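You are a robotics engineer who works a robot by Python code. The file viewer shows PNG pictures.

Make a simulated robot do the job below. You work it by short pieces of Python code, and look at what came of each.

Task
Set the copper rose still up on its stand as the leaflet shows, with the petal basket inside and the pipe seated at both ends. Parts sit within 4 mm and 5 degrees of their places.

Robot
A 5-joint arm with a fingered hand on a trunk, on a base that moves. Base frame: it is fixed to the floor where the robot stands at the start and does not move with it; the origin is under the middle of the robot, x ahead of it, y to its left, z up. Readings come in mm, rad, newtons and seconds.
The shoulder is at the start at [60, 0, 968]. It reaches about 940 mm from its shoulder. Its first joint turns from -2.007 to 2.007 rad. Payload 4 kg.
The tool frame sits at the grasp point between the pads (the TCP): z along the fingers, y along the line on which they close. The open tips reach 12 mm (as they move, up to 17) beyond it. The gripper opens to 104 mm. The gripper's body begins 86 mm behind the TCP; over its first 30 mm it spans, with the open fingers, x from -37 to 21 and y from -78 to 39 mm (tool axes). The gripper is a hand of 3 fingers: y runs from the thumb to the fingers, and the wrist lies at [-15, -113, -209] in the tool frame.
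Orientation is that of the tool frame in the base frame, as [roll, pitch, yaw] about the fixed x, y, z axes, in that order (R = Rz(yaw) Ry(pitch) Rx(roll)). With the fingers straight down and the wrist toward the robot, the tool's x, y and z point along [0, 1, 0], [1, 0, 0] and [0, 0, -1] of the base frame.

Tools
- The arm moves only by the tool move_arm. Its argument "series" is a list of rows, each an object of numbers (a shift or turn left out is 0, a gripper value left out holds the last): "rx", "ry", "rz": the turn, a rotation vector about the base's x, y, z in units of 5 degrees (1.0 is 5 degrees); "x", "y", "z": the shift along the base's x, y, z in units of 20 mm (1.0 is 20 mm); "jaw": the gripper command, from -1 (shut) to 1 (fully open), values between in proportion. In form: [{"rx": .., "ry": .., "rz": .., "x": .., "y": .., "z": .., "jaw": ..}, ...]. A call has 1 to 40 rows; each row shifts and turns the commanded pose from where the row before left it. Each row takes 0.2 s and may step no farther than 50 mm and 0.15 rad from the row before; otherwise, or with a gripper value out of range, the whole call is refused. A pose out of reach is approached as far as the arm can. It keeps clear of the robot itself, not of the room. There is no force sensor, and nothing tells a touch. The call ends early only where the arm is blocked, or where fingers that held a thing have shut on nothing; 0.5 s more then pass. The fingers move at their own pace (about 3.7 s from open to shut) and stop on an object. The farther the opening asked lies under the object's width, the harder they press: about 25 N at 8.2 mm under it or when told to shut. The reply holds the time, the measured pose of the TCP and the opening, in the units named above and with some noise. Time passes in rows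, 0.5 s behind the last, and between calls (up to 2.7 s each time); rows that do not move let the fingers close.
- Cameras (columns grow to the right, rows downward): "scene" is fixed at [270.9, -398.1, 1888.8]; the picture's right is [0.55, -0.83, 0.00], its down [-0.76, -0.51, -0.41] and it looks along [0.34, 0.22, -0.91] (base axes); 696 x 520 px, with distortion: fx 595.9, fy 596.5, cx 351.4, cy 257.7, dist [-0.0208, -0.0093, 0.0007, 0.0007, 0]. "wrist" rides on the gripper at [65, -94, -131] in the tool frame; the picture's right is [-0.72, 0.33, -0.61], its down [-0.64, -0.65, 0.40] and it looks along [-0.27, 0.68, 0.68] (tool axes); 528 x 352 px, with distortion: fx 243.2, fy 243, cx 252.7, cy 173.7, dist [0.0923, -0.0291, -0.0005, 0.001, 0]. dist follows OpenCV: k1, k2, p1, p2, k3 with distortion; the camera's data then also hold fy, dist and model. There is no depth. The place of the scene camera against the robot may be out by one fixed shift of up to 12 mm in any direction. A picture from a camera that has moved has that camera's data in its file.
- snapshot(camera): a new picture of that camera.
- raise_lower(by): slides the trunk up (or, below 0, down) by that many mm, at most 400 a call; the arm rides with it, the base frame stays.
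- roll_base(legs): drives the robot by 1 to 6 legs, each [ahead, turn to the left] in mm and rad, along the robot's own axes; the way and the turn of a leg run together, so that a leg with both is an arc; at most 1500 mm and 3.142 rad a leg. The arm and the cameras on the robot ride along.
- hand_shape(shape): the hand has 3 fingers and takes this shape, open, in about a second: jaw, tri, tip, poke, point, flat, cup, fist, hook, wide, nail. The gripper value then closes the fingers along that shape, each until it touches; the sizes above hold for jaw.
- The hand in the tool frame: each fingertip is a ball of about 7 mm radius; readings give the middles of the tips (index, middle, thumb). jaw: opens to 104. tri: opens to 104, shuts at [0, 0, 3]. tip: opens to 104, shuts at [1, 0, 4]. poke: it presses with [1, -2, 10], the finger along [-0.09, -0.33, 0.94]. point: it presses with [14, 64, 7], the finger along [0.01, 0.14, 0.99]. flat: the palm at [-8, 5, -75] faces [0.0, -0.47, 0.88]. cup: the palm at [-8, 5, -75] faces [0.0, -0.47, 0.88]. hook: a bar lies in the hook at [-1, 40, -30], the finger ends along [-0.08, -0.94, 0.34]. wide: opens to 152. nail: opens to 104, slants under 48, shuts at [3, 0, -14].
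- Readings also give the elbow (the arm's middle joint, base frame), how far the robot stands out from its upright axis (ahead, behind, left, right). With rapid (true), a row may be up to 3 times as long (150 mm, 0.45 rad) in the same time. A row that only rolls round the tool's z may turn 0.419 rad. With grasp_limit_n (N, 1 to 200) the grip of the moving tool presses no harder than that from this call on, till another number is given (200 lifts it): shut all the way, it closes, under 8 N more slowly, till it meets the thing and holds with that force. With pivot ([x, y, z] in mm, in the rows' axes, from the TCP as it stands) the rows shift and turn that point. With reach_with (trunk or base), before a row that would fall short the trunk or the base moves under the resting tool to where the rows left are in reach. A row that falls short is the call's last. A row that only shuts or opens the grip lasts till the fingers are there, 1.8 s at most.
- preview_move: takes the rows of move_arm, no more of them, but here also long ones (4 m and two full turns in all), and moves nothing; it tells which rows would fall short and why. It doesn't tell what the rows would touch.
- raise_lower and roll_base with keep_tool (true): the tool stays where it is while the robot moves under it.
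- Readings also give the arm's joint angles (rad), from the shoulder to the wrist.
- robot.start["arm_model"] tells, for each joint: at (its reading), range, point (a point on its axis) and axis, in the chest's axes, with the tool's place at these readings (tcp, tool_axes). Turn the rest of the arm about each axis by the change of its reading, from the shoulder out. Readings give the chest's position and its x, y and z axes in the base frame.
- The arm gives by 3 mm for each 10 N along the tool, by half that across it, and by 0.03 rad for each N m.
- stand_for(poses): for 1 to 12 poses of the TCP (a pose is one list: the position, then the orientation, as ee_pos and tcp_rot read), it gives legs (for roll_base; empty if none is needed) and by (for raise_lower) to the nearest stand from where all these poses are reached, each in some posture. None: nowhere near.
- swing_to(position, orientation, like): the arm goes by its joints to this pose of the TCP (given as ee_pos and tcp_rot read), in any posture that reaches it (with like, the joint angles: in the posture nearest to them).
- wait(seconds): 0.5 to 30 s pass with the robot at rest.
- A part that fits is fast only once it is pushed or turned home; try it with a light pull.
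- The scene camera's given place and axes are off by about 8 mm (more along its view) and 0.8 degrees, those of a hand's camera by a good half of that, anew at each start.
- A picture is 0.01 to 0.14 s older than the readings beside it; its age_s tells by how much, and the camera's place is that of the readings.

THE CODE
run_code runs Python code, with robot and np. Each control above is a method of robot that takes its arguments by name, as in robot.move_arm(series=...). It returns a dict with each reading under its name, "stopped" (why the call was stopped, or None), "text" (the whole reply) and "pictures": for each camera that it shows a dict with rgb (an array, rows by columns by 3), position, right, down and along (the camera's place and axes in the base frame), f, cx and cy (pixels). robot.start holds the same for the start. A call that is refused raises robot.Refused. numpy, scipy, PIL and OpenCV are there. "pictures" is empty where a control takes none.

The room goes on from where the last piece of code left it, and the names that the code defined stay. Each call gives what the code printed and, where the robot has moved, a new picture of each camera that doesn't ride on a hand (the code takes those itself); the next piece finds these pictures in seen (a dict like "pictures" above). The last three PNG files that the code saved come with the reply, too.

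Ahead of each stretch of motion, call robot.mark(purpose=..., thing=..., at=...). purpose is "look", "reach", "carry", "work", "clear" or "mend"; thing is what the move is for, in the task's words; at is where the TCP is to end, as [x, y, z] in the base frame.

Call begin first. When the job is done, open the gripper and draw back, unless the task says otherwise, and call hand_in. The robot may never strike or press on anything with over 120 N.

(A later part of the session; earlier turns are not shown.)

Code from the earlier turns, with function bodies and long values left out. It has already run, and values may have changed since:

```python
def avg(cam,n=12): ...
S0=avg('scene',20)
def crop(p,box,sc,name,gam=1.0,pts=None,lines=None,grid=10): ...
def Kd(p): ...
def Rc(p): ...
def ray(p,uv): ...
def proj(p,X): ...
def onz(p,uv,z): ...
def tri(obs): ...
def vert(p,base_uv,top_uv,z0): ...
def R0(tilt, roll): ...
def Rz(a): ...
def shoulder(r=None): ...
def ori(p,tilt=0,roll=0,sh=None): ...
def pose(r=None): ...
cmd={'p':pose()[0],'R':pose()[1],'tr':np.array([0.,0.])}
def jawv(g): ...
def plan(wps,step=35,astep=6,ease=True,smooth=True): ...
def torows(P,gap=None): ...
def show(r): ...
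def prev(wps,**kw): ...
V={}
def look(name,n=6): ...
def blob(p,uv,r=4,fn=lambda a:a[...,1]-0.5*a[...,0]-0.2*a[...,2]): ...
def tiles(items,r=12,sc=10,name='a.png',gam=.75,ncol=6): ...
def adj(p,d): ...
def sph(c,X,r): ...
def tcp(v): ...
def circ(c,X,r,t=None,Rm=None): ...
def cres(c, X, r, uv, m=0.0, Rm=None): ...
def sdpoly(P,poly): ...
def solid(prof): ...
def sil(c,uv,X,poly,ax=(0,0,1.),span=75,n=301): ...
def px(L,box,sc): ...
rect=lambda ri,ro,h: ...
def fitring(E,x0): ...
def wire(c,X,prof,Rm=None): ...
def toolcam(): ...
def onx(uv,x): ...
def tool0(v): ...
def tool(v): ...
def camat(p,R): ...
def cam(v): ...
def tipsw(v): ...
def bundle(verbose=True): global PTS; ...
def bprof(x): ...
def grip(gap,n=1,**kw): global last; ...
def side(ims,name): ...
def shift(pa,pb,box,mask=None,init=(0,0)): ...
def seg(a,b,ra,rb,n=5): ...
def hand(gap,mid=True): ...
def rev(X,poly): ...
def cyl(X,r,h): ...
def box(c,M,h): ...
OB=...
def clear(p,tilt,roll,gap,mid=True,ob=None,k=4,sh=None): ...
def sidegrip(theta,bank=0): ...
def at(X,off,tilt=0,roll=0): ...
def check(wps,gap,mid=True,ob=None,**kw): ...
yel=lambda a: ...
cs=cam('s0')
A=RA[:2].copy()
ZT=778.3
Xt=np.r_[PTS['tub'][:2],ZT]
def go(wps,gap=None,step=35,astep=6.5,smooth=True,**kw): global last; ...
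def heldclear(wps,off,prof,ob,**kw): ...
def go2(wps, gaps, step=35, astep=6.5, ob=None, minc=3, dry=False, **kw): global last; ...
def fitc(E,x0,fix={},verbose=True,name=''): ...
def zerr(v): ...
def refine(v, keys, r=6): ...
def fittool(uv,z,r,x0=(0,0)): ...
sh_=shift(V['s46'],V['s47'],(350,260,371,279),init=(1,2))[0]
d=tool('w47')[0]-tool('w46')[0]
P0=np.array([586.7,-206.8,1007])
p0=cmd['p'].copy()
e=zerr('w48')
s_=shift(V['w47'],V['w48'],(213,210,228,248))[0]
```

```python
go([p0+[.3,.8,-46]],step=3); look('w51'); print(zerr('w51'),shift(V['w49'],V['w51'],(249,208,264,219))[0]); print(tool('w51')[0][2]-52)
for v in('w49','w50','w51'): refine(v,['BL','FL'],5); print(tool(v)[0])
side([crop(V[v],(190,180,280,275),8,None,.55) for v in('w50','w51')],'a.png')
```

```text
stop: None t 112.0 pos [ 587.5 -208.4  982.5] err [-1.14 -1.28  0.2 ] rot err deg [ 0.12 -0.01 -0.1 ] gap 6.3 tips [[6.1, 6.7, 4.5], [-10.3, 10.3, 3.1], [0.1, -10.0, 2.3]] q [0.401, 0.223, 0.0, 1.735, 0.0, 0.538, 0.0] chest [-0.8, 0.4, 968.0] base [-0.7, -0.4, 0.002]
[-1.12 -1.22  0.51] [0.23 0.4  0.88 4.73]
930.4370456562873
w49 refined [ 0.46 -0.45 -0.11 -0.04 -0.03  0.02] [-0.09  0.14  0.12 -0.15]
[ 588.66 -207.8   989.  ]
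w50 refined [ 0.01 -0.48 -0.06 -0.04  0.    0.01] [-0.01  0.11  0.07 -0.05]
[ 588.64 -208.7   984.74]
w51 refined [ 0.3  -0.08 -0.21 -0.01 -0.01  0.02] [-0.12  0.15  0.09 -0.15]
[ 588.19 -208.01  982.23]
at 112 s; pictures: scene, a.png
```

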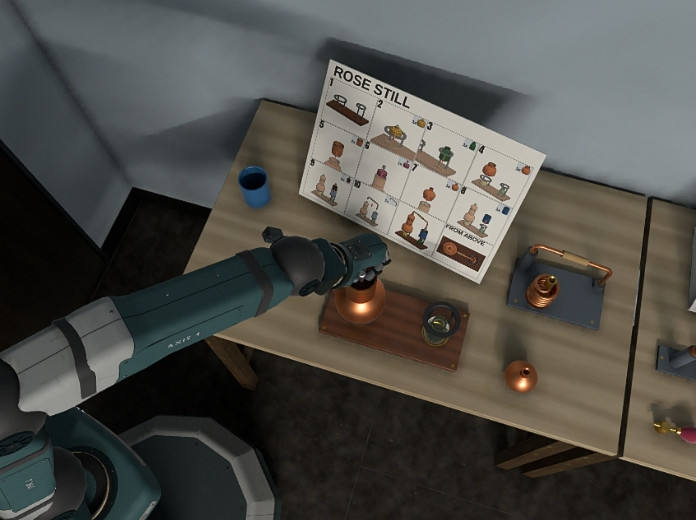

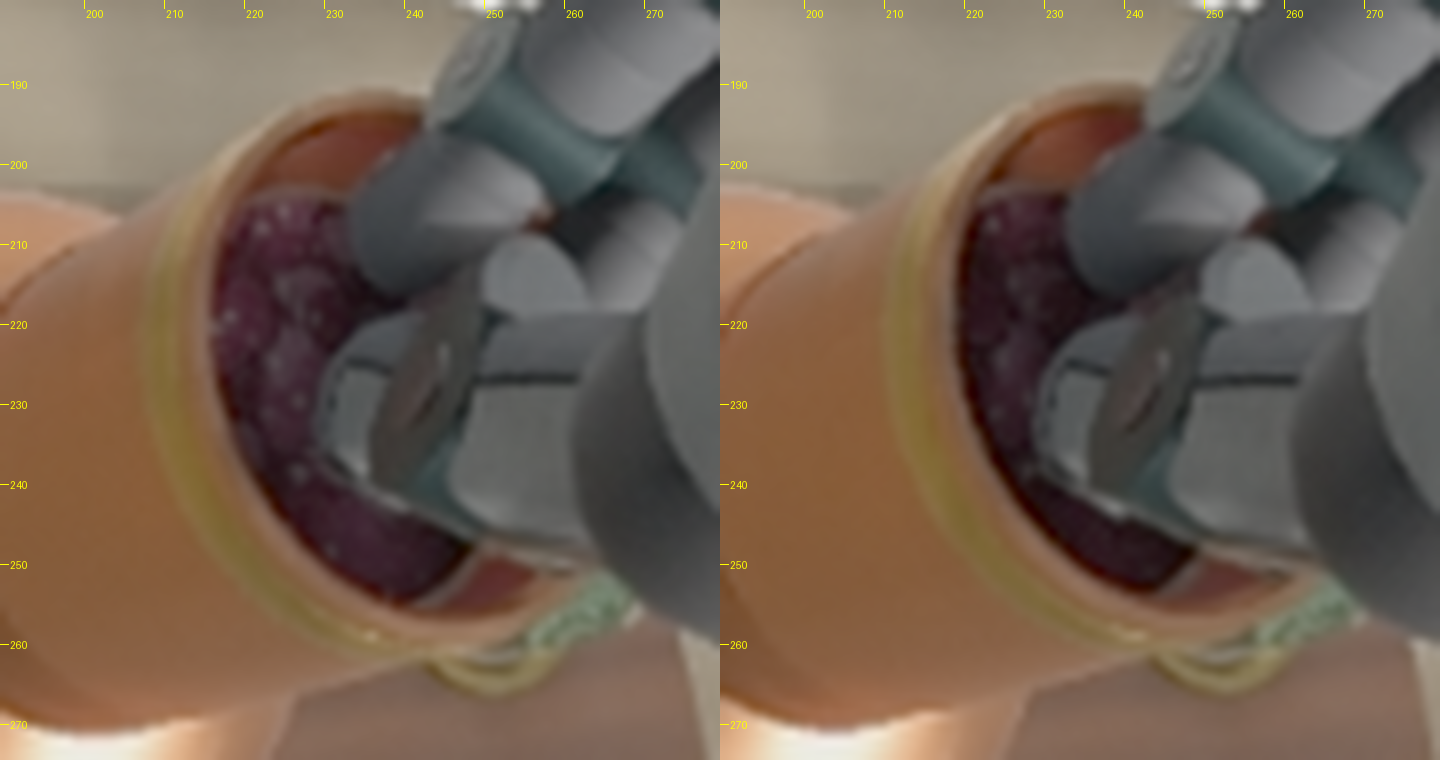

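```python
robot.mark(purpose='clear',thing='petal basket',at=[*A,1020])
grip(17)
go([cmd['p']+[0,0,32]],step=14); look('w52'); V['s52']=avg('scene',6)
print('dome moved?',shift(S0,V['s52'],(500,355,542,397)),'coil',shift(S0,V['s52'],(520,240,615,312)))
Xd=np.r_[PTS['dome'][:2],ZT]
DOM=[(21,0),(23,10),(26.5,10),(31,30),(29,40),(20,50),(7.5,55),(7.5,66)]
side([crop(V['w15'],(230,105,285,160),12,None,.7),crop(V['w15'],(230,105,285,160),12,None,.7,lines=wire(cam('w15'),Xd,DOM))],'a.png')
crop(V['w0'],(10,0,85,60),12,'b.png',.7,lines=wire(cam('w0'),Xd,DOM)); crop(V['w52'],(150,180,280,300),8,'c.png',.7)
```

```text
stop: None t 113.3 pos [ 588.1 -208.6  981.2] err [-0.54 -1.48 -1.1 ] rot err deg [ 0.16  0.09 -0.1 ] gap 15.0 tips [[6.7, 12.1, 4.7], [-11.1, 14.1, 2.7], [-0.4, -15.3, 3.5]] q [0.403, 0.223, 0.0, 1.737, 0.0, 0.538, -0.002] chest [-0.7, 0.4, 968.0] base [-0.7, -0.4, 0.002]
stop: None t 114.6 pos [ 589.  -208.3 1014.2] err [ 0.36 -1.18 -0.1 ] rot err deg [ 0.16  0.09 -0.1 ] gap 18.0 tips [[6.0, 14.8, 3.9], [-12.8, 16.5, 4.3], [-0.5, -15.8, 3.1]] q [0.403, 0.202, 0.0, 1.67, 0.0, 0.625, -0.002] chest [-0.5, 0.3, 968.0] base [-0.7, -0.4, 0.002]
dome moved? (array([-0.01, -0.01,  1.  , -0.26]), np.float64(0.7948617100982428)) coil (array([-0. , -0. ,  1. , -0.1]), np.float64(0.5032602526895082))
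at 115 s; pictures: scene, a.png, b.png, c.png
```

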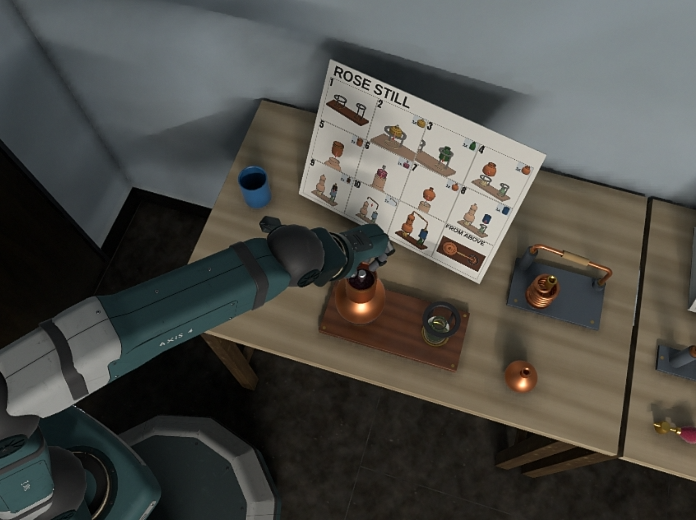

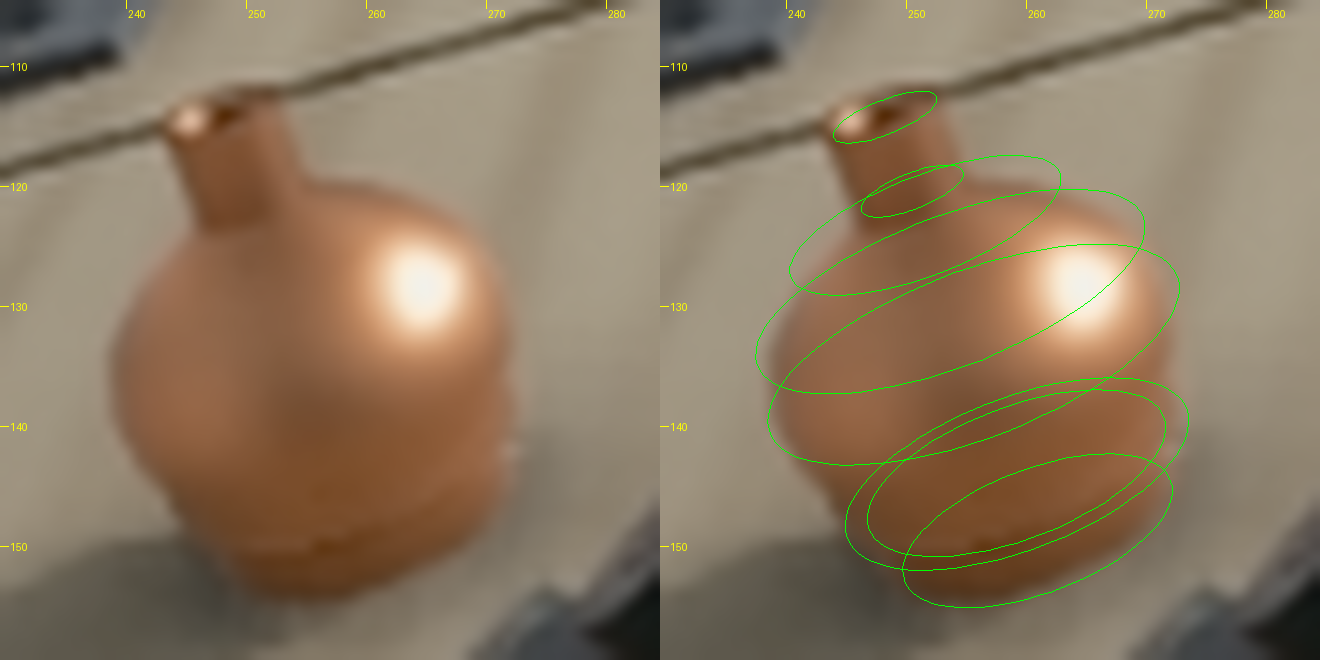

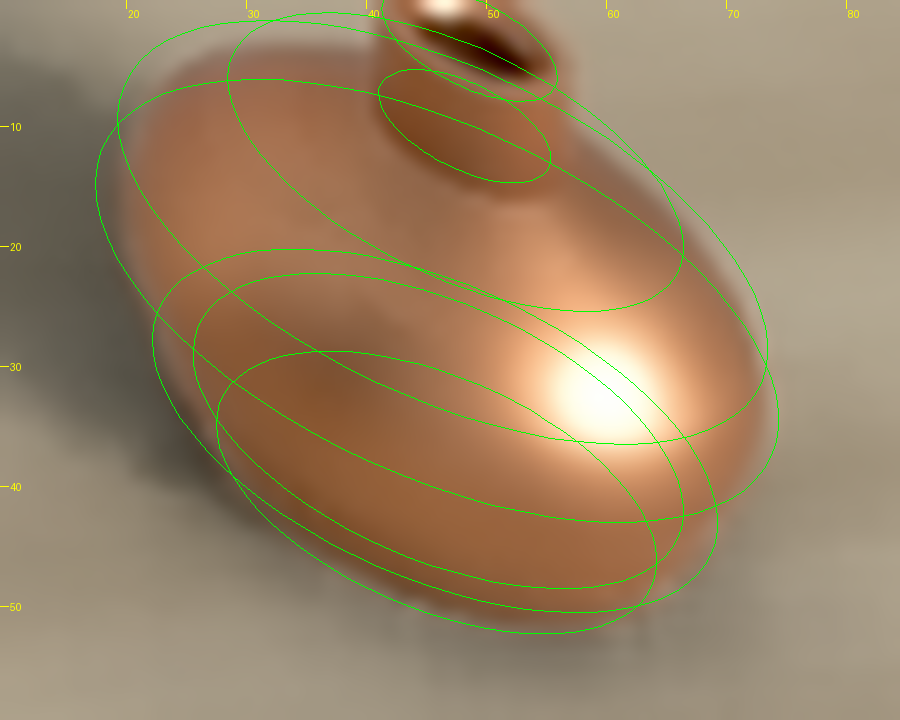

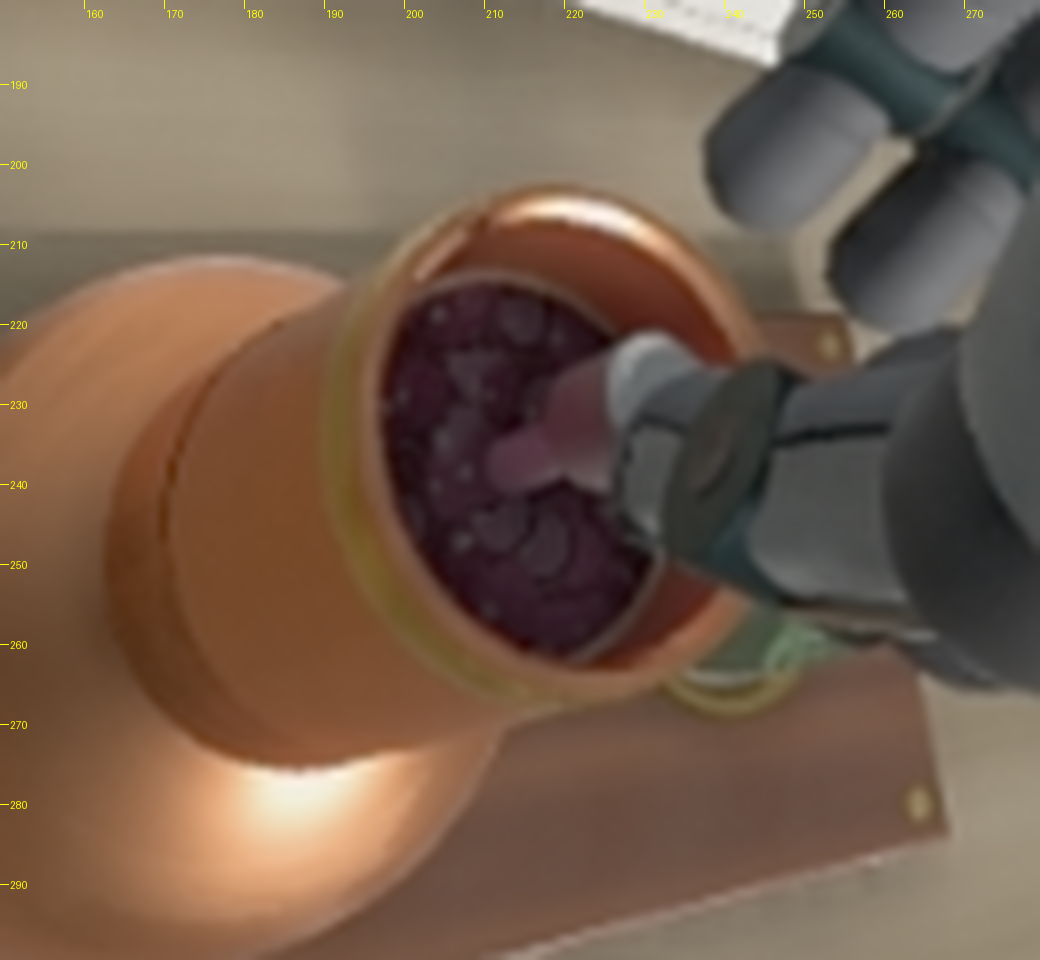

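```python
DOM=[(20.5,0),(23,3),(23,10),(26,10),(29.5,27),(29,32),(26.5,39),(18,48),(8,53),(8,66)]
OB['dome']=rev(Xd,solid(DOM)); OB['knob']=cyl((587.5,-210.5,960),7,28)
pd=at(Xd+[0,0,26.5],(-1,0,3.6))
robot.mark(purpose='reach',thing='dome',at=list(pd))
go2([(598,-280,1010),(625,-460,935),pd+[0,0,48]],lambda i,q:74,step=34,minc=8); look('w53'); V['s53']=avg('scene',10)
c=cam('w53'); side([crop(V['w53'],(160,195,270,290),7,None,.7),crop(V['w53'],(160,195,270,290),7,None,.7,lines=wire(c,Xd,DOM[3:]))],'a.png')
crop(V['w53'],(0,0,528,352),3,'b.png',.7,grid=20,pts=[proj(c,X) for X in PTS.values()])
crop(V['s53'],(325,250,395,330),12,'c.png',.7,lines=[circ(cs,(587,-210.3,974.8),24)])
```

```text
13 [((28.9, 'middle', 'dome'), 11, 74), ((30.3, 'index', 'dome'), 12, 74), ((30.9, 'thumb', 'col'), 1, 74), ((31.5, 'thumb', 'knob'), 0, 74)]
stop: None t 117.6 pos [ 637.8 -527.7  854.8] err [-1.49  0.18 -1.6 ] rot err deg [-0.15  0.01  0.03] gap 72.3 tips [[5.9, 43.8, 4.4], [-11.1, 43.8, 3.9], [0.6, -45.1, 3.3]] q [0.759, 1.058, 0.0, 0.724, 0.0, 0.71, -0.003] chest [-0.6, 0.3, 968.0] base [-0.7, -0.4, 0.002]
at 118 s; pictures: scene, a.png, b.png, c.png
```

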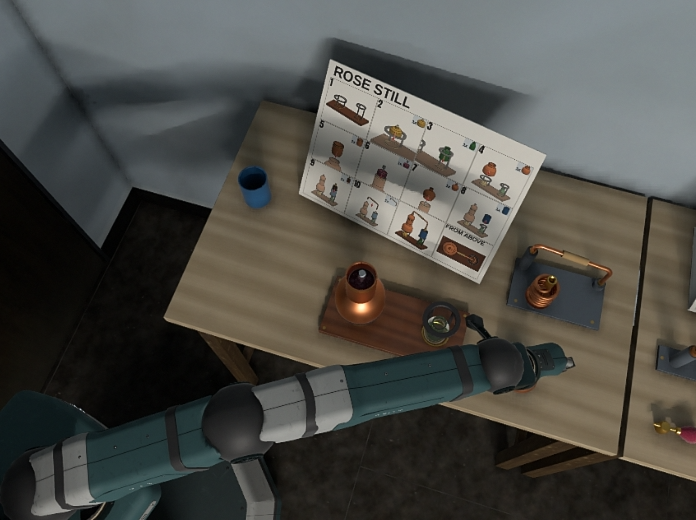

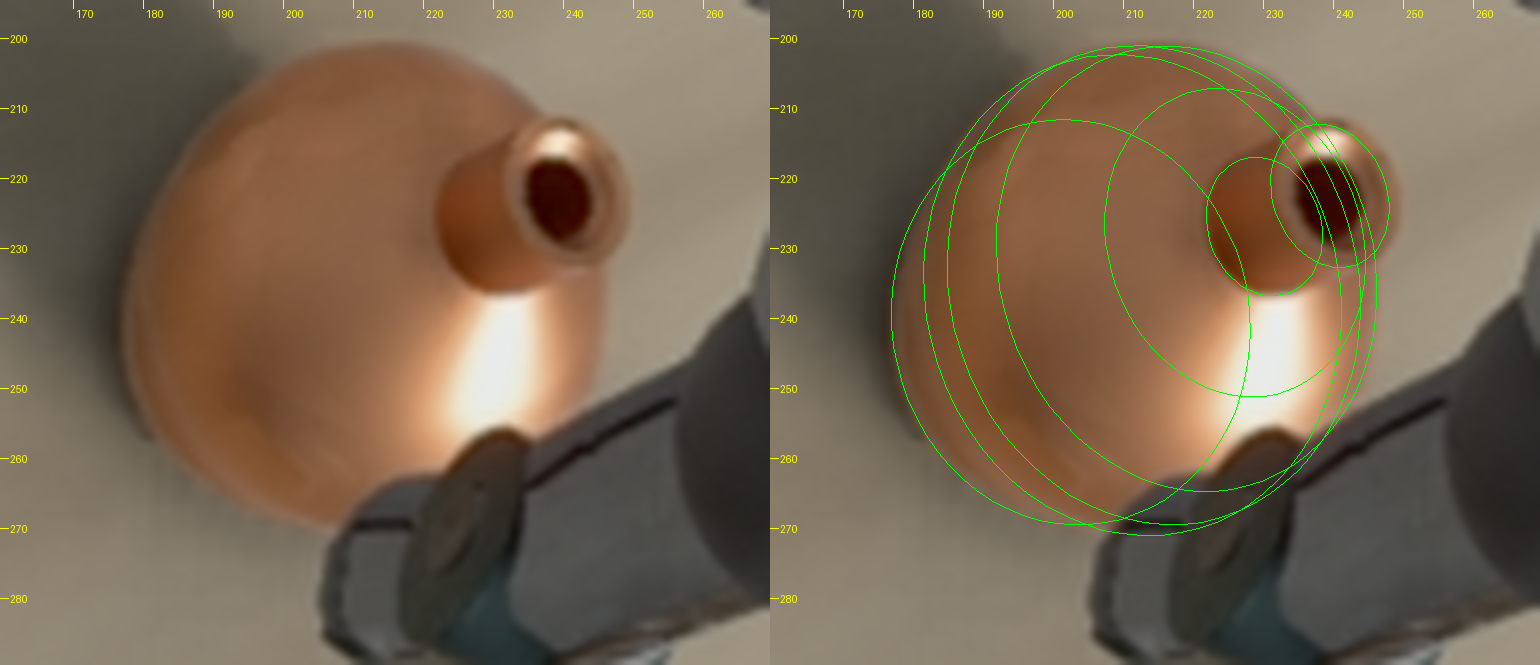

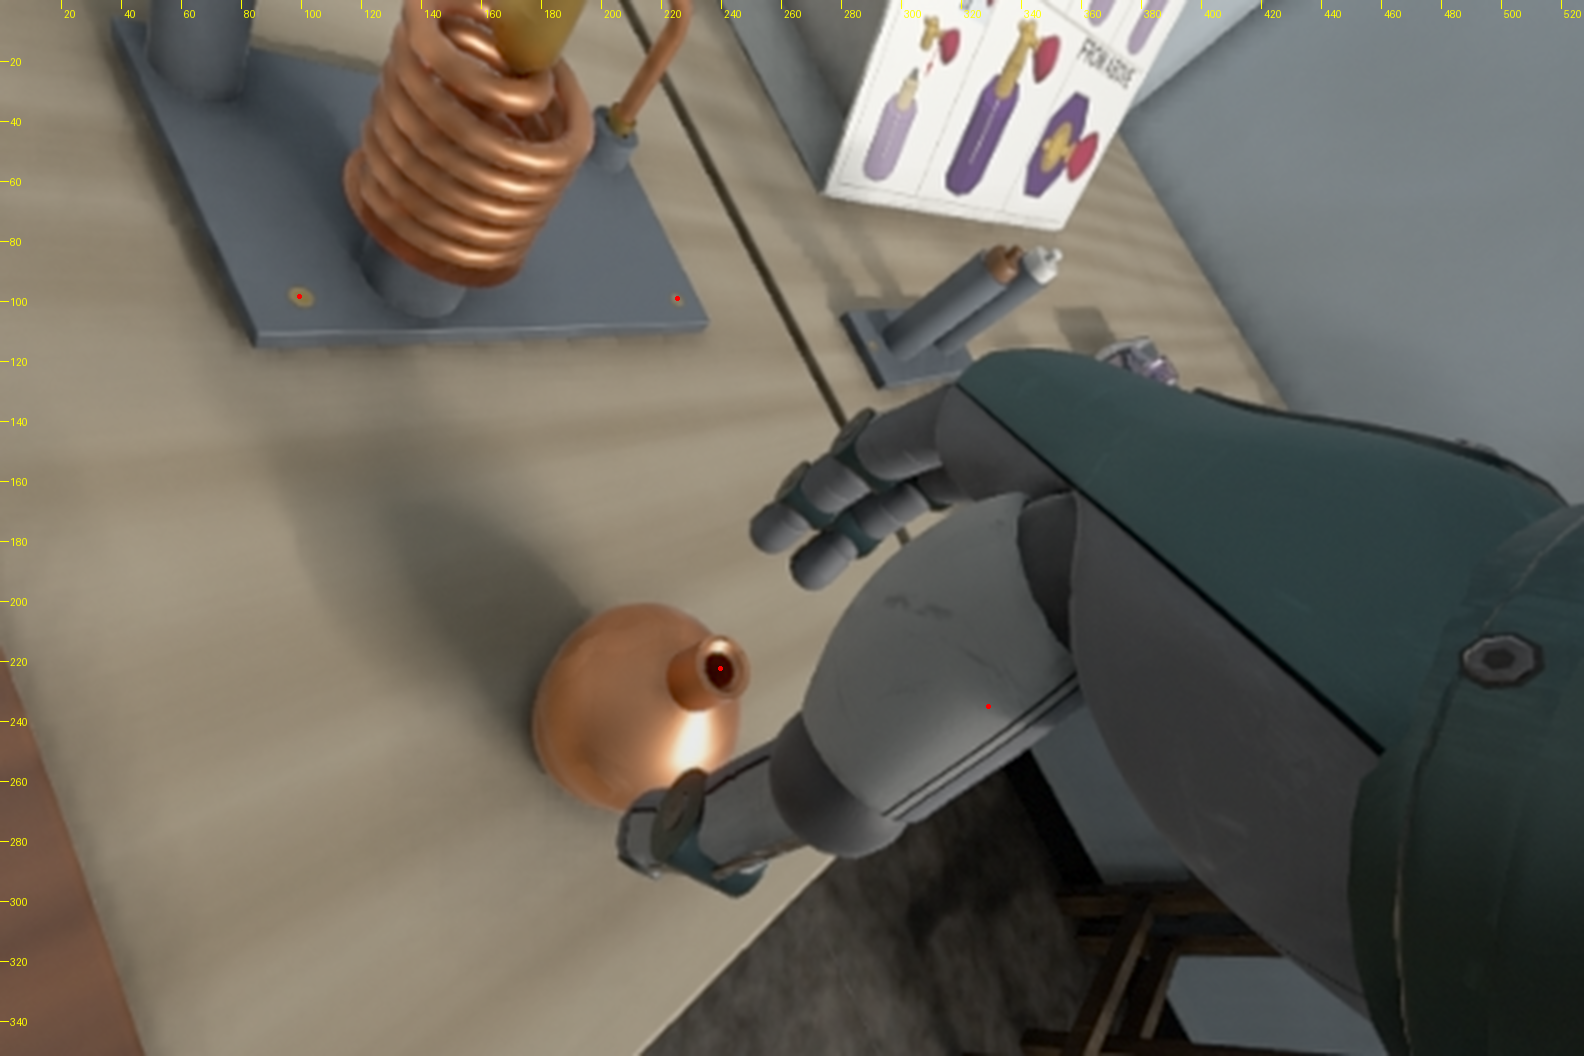

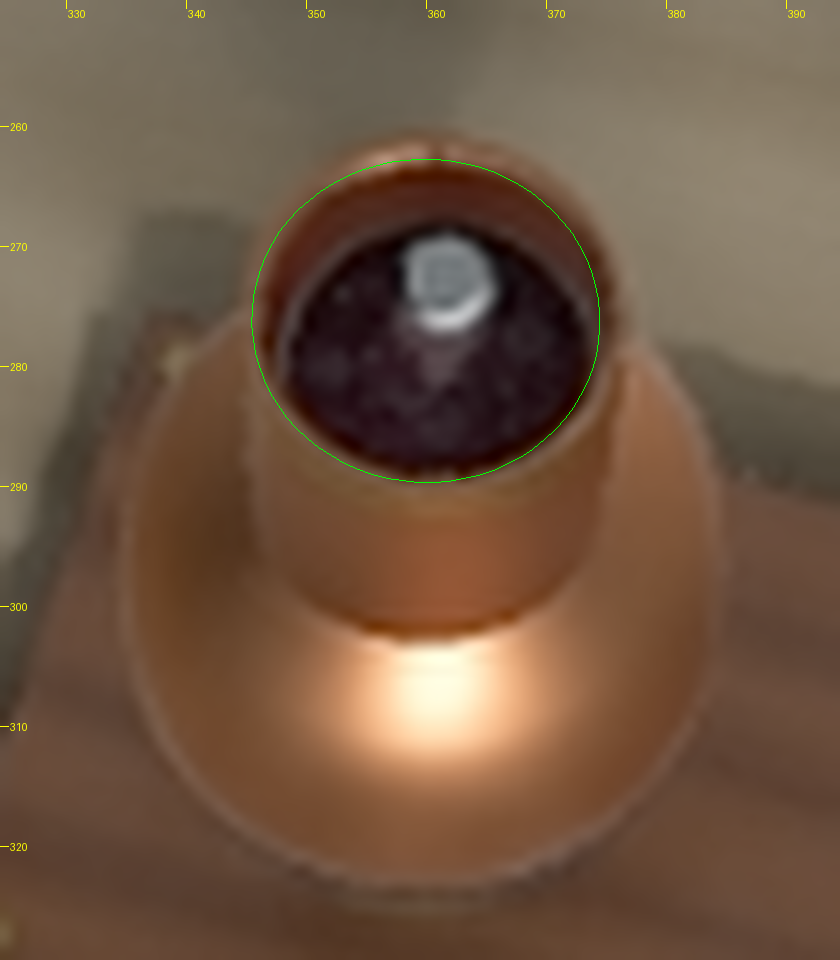

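```python
DOM[-1]=(8.2,67)
go([pd+[.5,0,1]],step=16)
grip(0,grasp_limit_n=12); look('w54')
t,R=tool('w54'); offD=(Xd-t)@R; print(offD)
MCc=np.array([587.9,-211,974.6])
robot.mark(purpose='carry',thing='dome',at=[*A,995])
go([cmd['p']+[0,0,10]],step=10); look('w55')
side([crop(V[v],(185,165,300,275),7,None,.7,lines=wire(camat(t,R),Xd,[DOM[3],DOM[-2],DOM[-1]])) for v in('w54','w55')],'a.png')
```

```text
stop: None t 118.8 pos [ 640.3 -527.3  808.5] err [ 0.51  0.58 -0.9 ] rot err deg [-0.22 -0.07  0.  ] gap 72.3 tips [[5.9, 43.8, 4.4], [-11.1, 43.8, 3.9], [0.6, -45.1, 3.3]] q [0.757, 1.105, 0.0, 0.766, 0.0, 0.621, -0.003] chest [-0.6, 0.3, 968.0] base [-0.7, -0.4, 0.002]
stop: None t 120.6 pos [ 640.3 -527.4  808.2] err [ 0.51  0.48 -1.2 ] rot err deg [-0.22 -0.07  0.  ] gap 49.9 tips [[6.2, 29.1, 4.0], [-10.2, 30.7, 3.1], [-0.1, -36.0, 2.8]] q [0.757, 1.105, 0.0, 0.766, 0.0, 0.621, -0.003] chest [-0.5, 0.2, 968.0] base [-0.7, -0.4, 0.002]
[-1.61 -0.55 30.59]
stop: None t 121.2 pos [ 641.  -528.1  819.8] err [ 1.21 -0.22  0.4 ] rot err deg [-0.22 -0.07  0.  ] gap 49.5 tips [[6.2, 29.1, 4.0], [-10.9, 29.8, 4.4], [-0.1, -36.0, 2.8]] q [0.757, 1.096, 0.0, 0.754, 0.0, 0.642, -0.003] chest [-0.5, 0.1, 968.0] base [-0.7, -0.4, 0.002]
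at 121 s; pictures: scene, a.png
```

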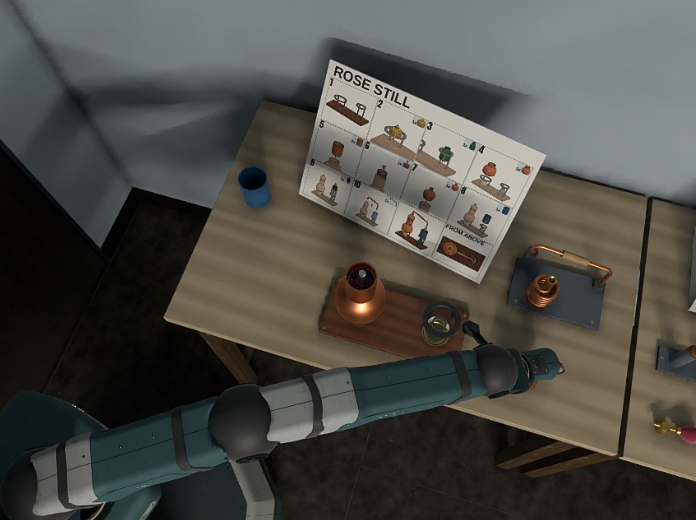

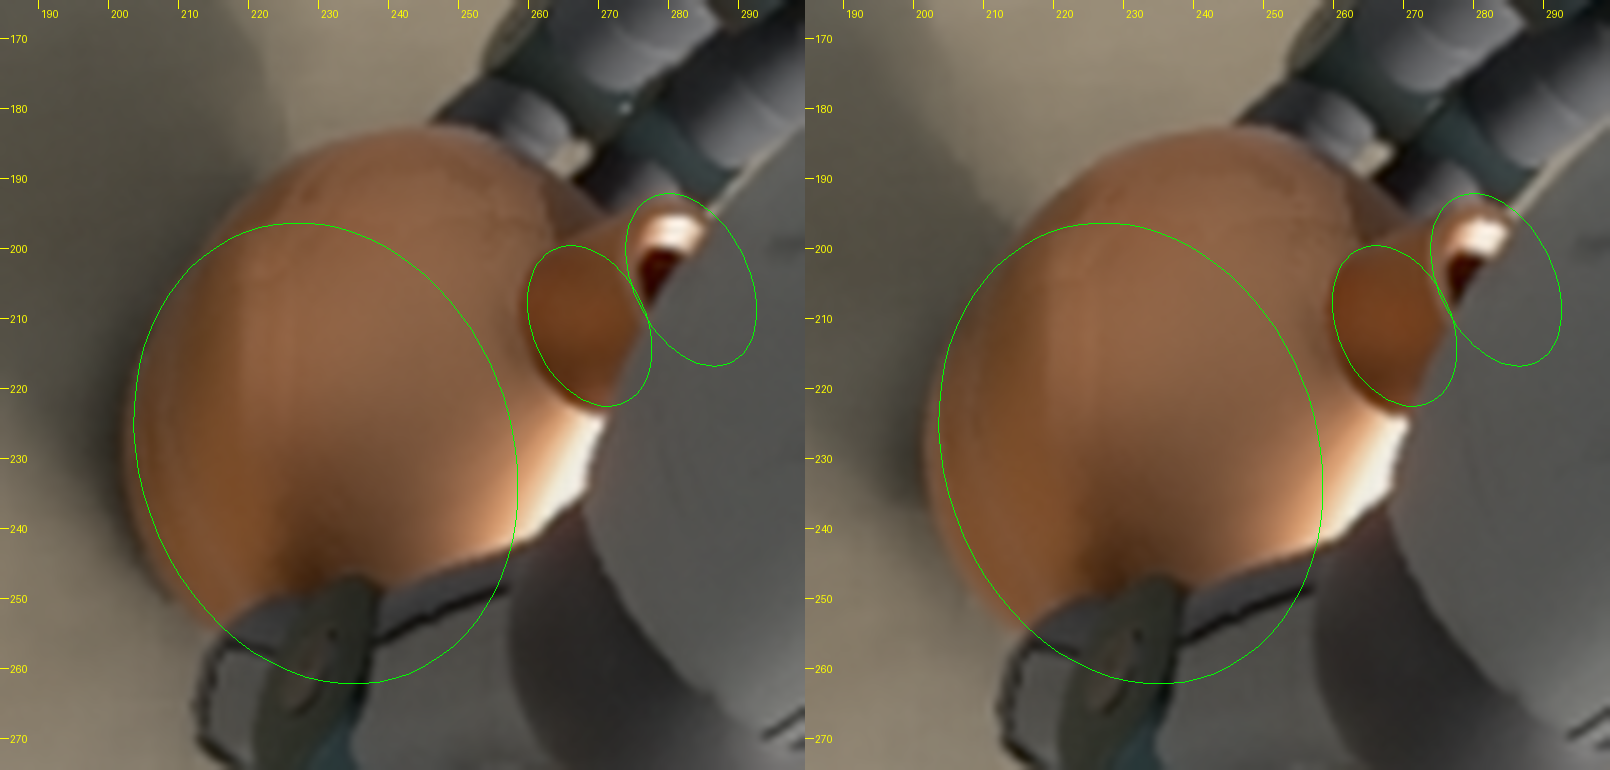

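```python
offD=np.array([-1.0,-1.8,30.6]); OB.pop('dome')
pA=at(MCc,offD); p=cmd['p']
wps=[p+[-4,6,55],(615,-400,985),(594,-270,1034),pA+[0,-4,27],pA+[0,0,16],pA+[0,0,6]]
h=heldclear(wps,offD,DOM[:5],{k:v for k,v in OB.items() if k!='table'}); print(h); assert h[0][0][0]>5
go(wps,step=30); look('w56'); V['s56']=avg('scene',10); refine('w56',['BL','FL'],5)
t,R=tool('w56'); X=t+R@offD; print(X-MCc)
c=cam('w56'); crop(V['w56'],(175,170,300,285),9,'a.png',.7,lines=wire(c,X,[DOM[3],DOM[-2]])+[circ(c,MCc,26.5)])
crop(V['s56'],(330,245,395,310),12,'b.png',.7,lines=wire(cs,np.r_[MCc[:2],X[2]],[DOM[3],DOM[4],DOM[-1]]))
```

```text
[((6.1, [590.0, -211.0, 1011.0]), 'col'), ((12.9, [590.0, -211.0, 1011.0]), 'knob'), ((52.0, [590.0, -211.0, 1011.0]), 'pot'), ((60.1, [622.0, -443.0, 960.0]), 'ringB')]
stop: None t 124.9 pos [ 589.5 -212.1 1009.1] err [-0.45 -1.31 -2.1 ] rot err deg [-0.06 -0.14 -0.16] gap 48.7 tips [[6.5, 30.0, 3.4], [-10.9, 29.8, 4.4], [1.3, -36.1, 2.6]] q [0.407, 0.211, 0.0, 1.67, 0.0, 0.613, 0.002] chest [-0.6, 0.4, 968.0] base [-0.7, -0.4, 0.002]
w56 refined [ 0.71 -0.23 -0.08 -0.02 -0.05  0.02] [-0.1   0.09  0.11 -0.16]
[ 0.32 -1.19  4.8 ]
at 125 s; pictures: scene, a.png, b.png
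```

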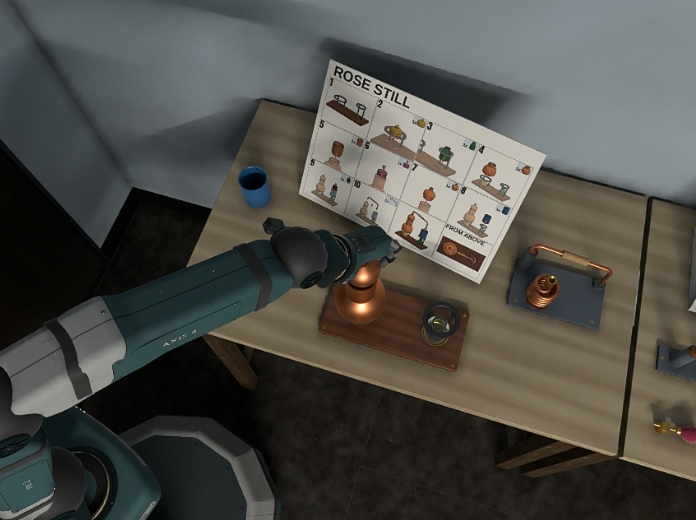

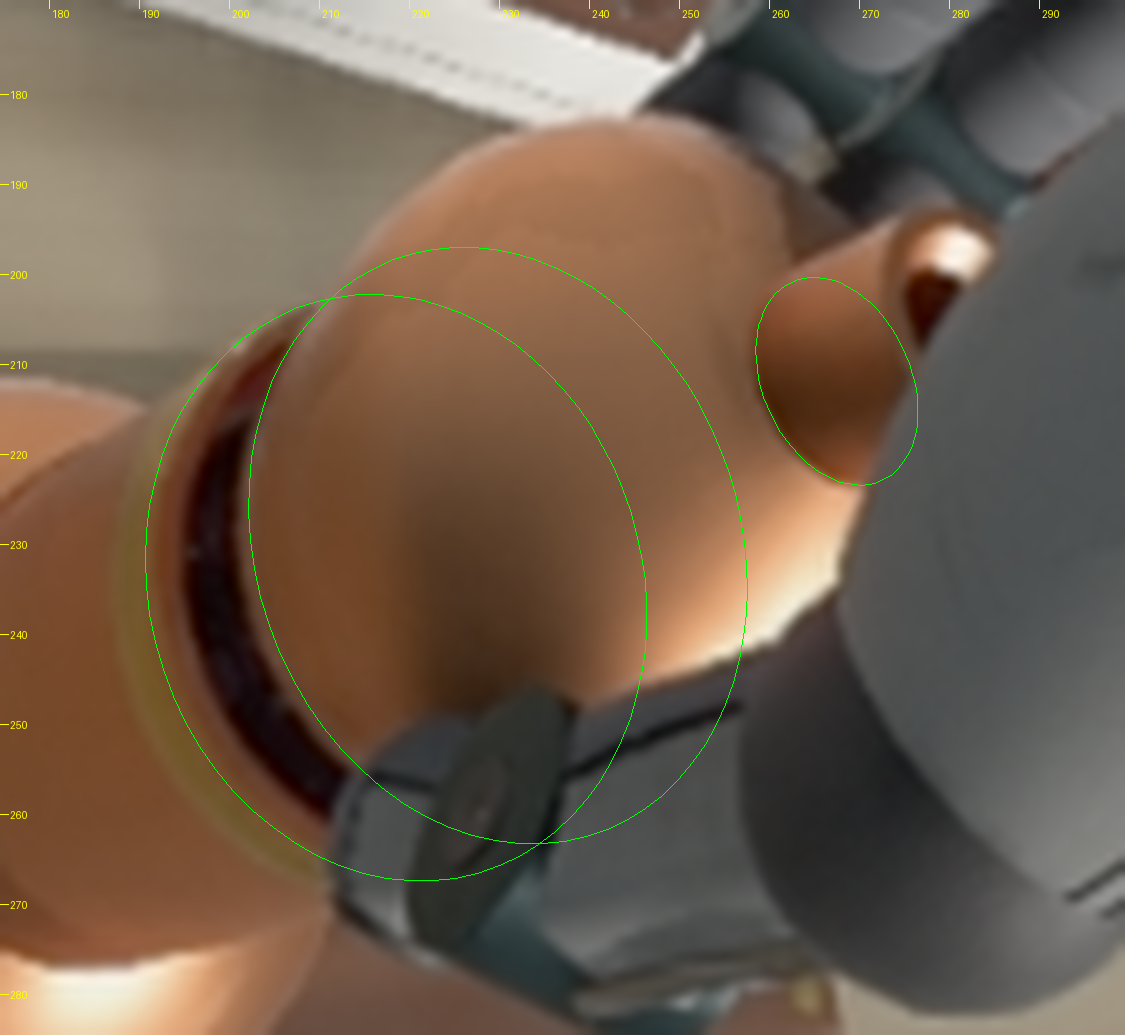

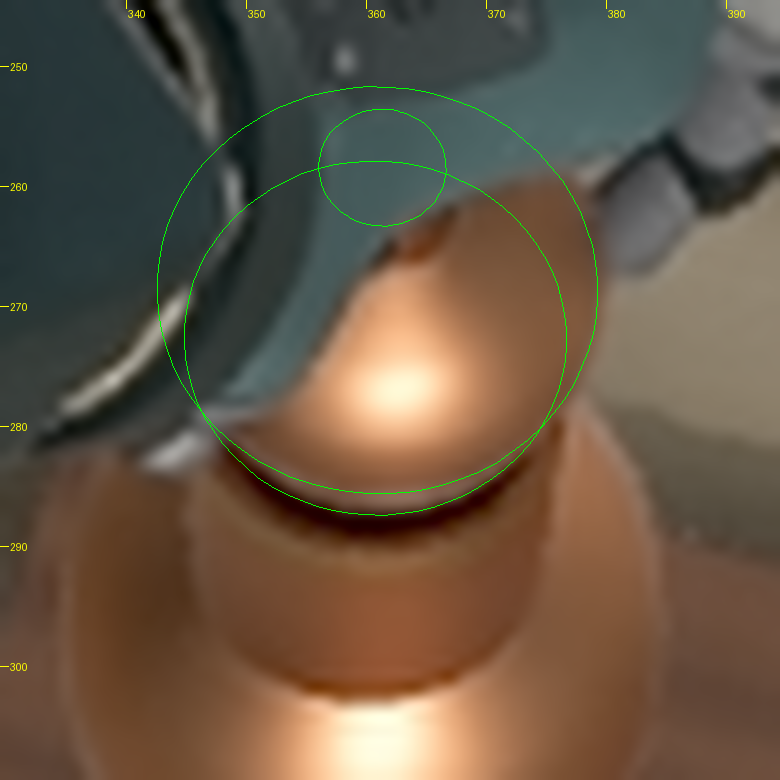

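```python
go([pA+[-.5,1,3],pA+[-.5,1,-8.5]],step=4); look('w57'); V['s57']=avg('scene',8); refine('w57',['BL','FL'],5)
t,R=tool('w57'); X=t+R@offD; print(X-MCc,zerr('w57'),shift(V['w56'],V['w57'],(258,192,280,222))[0])
c=cam('w57'); side([crop(V['w57'],(175,170,300,285),7,None,.7),crop(V['s57'],(330,245,395,310),10,None,.7)],'a.png')
```

```text
stop: None t 126.2 pos [ 588.9 -209.2  995.2] err [-0.55  0.59 -1.5 ] rot err deg [ 0.09 -0.08 -0.12] gap 48.7 tips [[6.5, 30.0, 3.4], [-10.9, 29.8, 4.4], [1.3, -36.1, 2.6]] q [0.405, 0.216, 0.0, 1.705, 0.0, 0.572, 0.003] chest [-0.5, 0.3, 968.0] base [-0.7, -0.4, 0.002]
w57 refined [ 0.85 -0.35 -0.09 -0.03 -0.06  0.01] [-0.08  0.11  0.11 -0.2 ]
[-0.48  1.08 -9.61] [-1.3   0.62 -1.22] [-0.06 -0.07  0.98  0.  ]
at 126 s; pictures: scene, a.png
```

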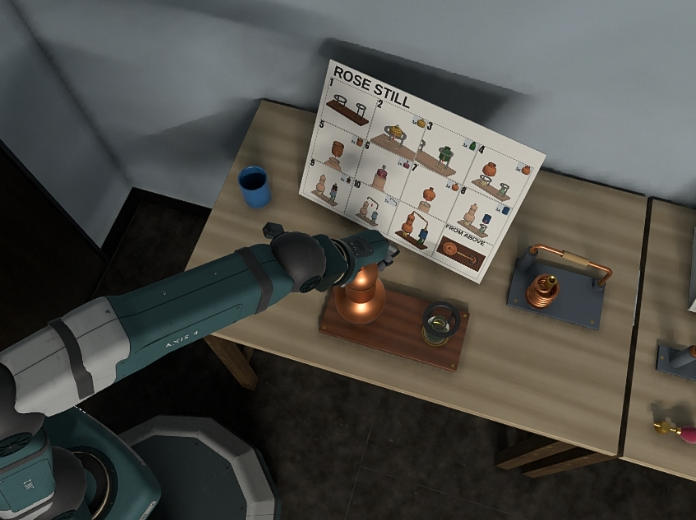

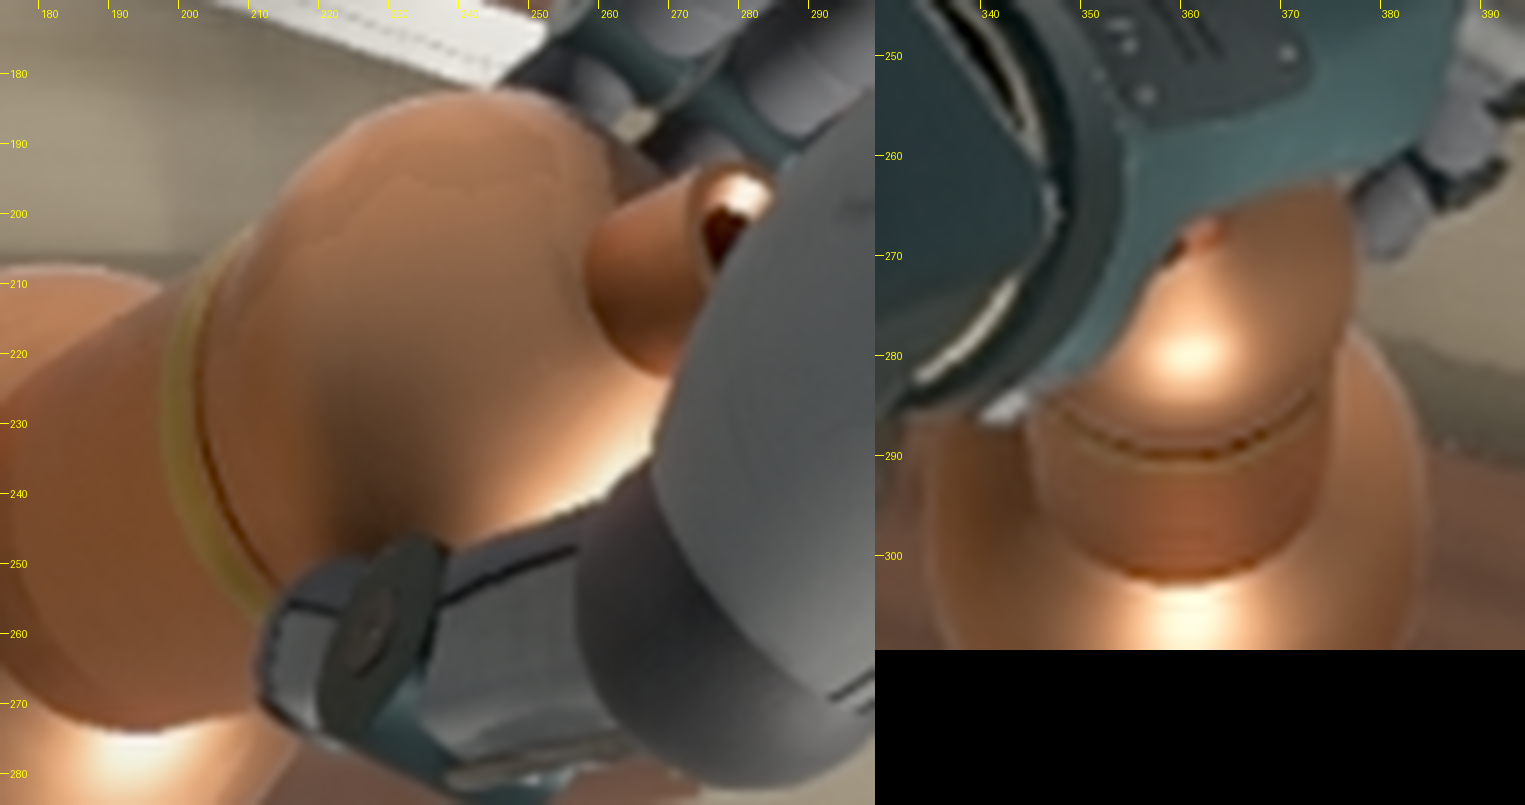

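```python
go([pA+[-.3,.6,-10.5]],step=3)
robot.mark(purpose='clear',thing='dome',at=[*A,1050])
grip(72)
XdA=MCc-[0,0,10.3]; OB['dome']=rev(XdA,solid(DOM)); OB.pop('knob')
go([pA+[0,1,48]],step=22); look('w58'); refine('w58',['BL','FL'],5)
print('tub moved?',shift(S0,avg('scene',4),(234,170,274,210)))
TUB=[(22,0),(24.5,3),(24.5,6),(29.5,6),(29.5,78.4)]
pt=at(Xt+[0,0,66],(-1,0,3.6))
robot.mark(purpose='reach',thing='blue tub',at=list(pt))
go2([(600,-150,1050),(665,40,960),pt+[0,0,40]],lambda i,q:74,step=35,minc=8); look('w59'); V['s59']=avg('scene',16)
side([crop(V['w58'],(170,195,270,290),8,None,.7,lines=wire(cam('w58'),XdA,DOM[-2:])),crop(V['s59'],(330,245,395,310),12,None,.7,lines=wire(cs,XdA,DOM[-1:]))],'a.png')
crop(V['w59'],(150,175,285,300),9,'b.png',.7,lines=wire(cam('w59'),Xt,TUB[3:]))
```

```text
stop: None t 126.7 pos [ 589.  -209.2  993.2] err [-0.65  0.99 -1.5 ] rot err deg [ 0.05 -0.18 -0.09] gap 48.7 tips [[6.5, 30.0, 3.4], [-10.9, 29.8, 4.4], [1.3, -36.1, 2.6]] q [0.405, 0.218, 0.0, 1.71, 0.0, 0.565, 0.003] chest [-0.6, 0.3, 968.0] base [-0.7, -0.4, 0.002]
stop: None t 127.6 pos [ 588.8 -209.2  993.1] err [-0.85  0.99 -1.6 ] rot err deg [ 0.05 -0.18 -0.09] gap 73.9 tips [[6.5, 42.6, 3.9], [-10.4, 42.6, 4.2], [1.0, -45.6, 3.5]] q [0.405, 0.218, 0.0, 1.71, 0.0, 0.567, 0.003] chest [-0.6, 0.3, 968.0] base [-0.7, -0.4, 0.002]
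stop: None t 128.9 pos [ 588.4 -208.5 1050.1] err [-1.55  1.29 -3.1 ] rot err deg [ 0.2  -0.25 -0.19] gap 74.0 tips [[6.5, 42.6, 3.9], [-10.4, 42.6, 4.2], [0.7, -44.3, 3.2]] q [0.403, 0.187, 0.0, 1.587, 0.0, 0.723, 0.005] chest [-0.6, 0.3, 968.0] base [-0.7, -0.4, 0.002]
w58 refined [ 0.48 -0.11 -0.08 -0.01 -0.04  0.02] [-0.1   0.09  0.1  -0.15]
tub moved? (array([-0.07,  0.04,  0.87,  1.07]), np.float64(7.986103125530692))
13 [((24.0, 'index', 'tub'), 12, 74), ((31.2, 'middle', 'dome'), 0, 74), ((32.6, 'index', 'tub'), 11, 74), ((42.4, 'middle', 'dome'), 1, 74)]
stop: None t 132.0 pos [689.1 111.  885.1] err [-0.49 -1.33 -2.8 ] rot err deg [ 0.02 -0.15  0.01] gap 75.4 tips [[5.6, 43.7, 3.8], [-11.2, 44.1, 3.8], [0.1, -45.1, 3.0]] q [-0.152, 0.518, 0.0, 1.592, 0.0, 0.384, -0.002] chest [-0.5, 0.4, 968.0] base [-0.7, -0.4, 0.002]
at 132 s; pictures: scene, a.png, b.png
```

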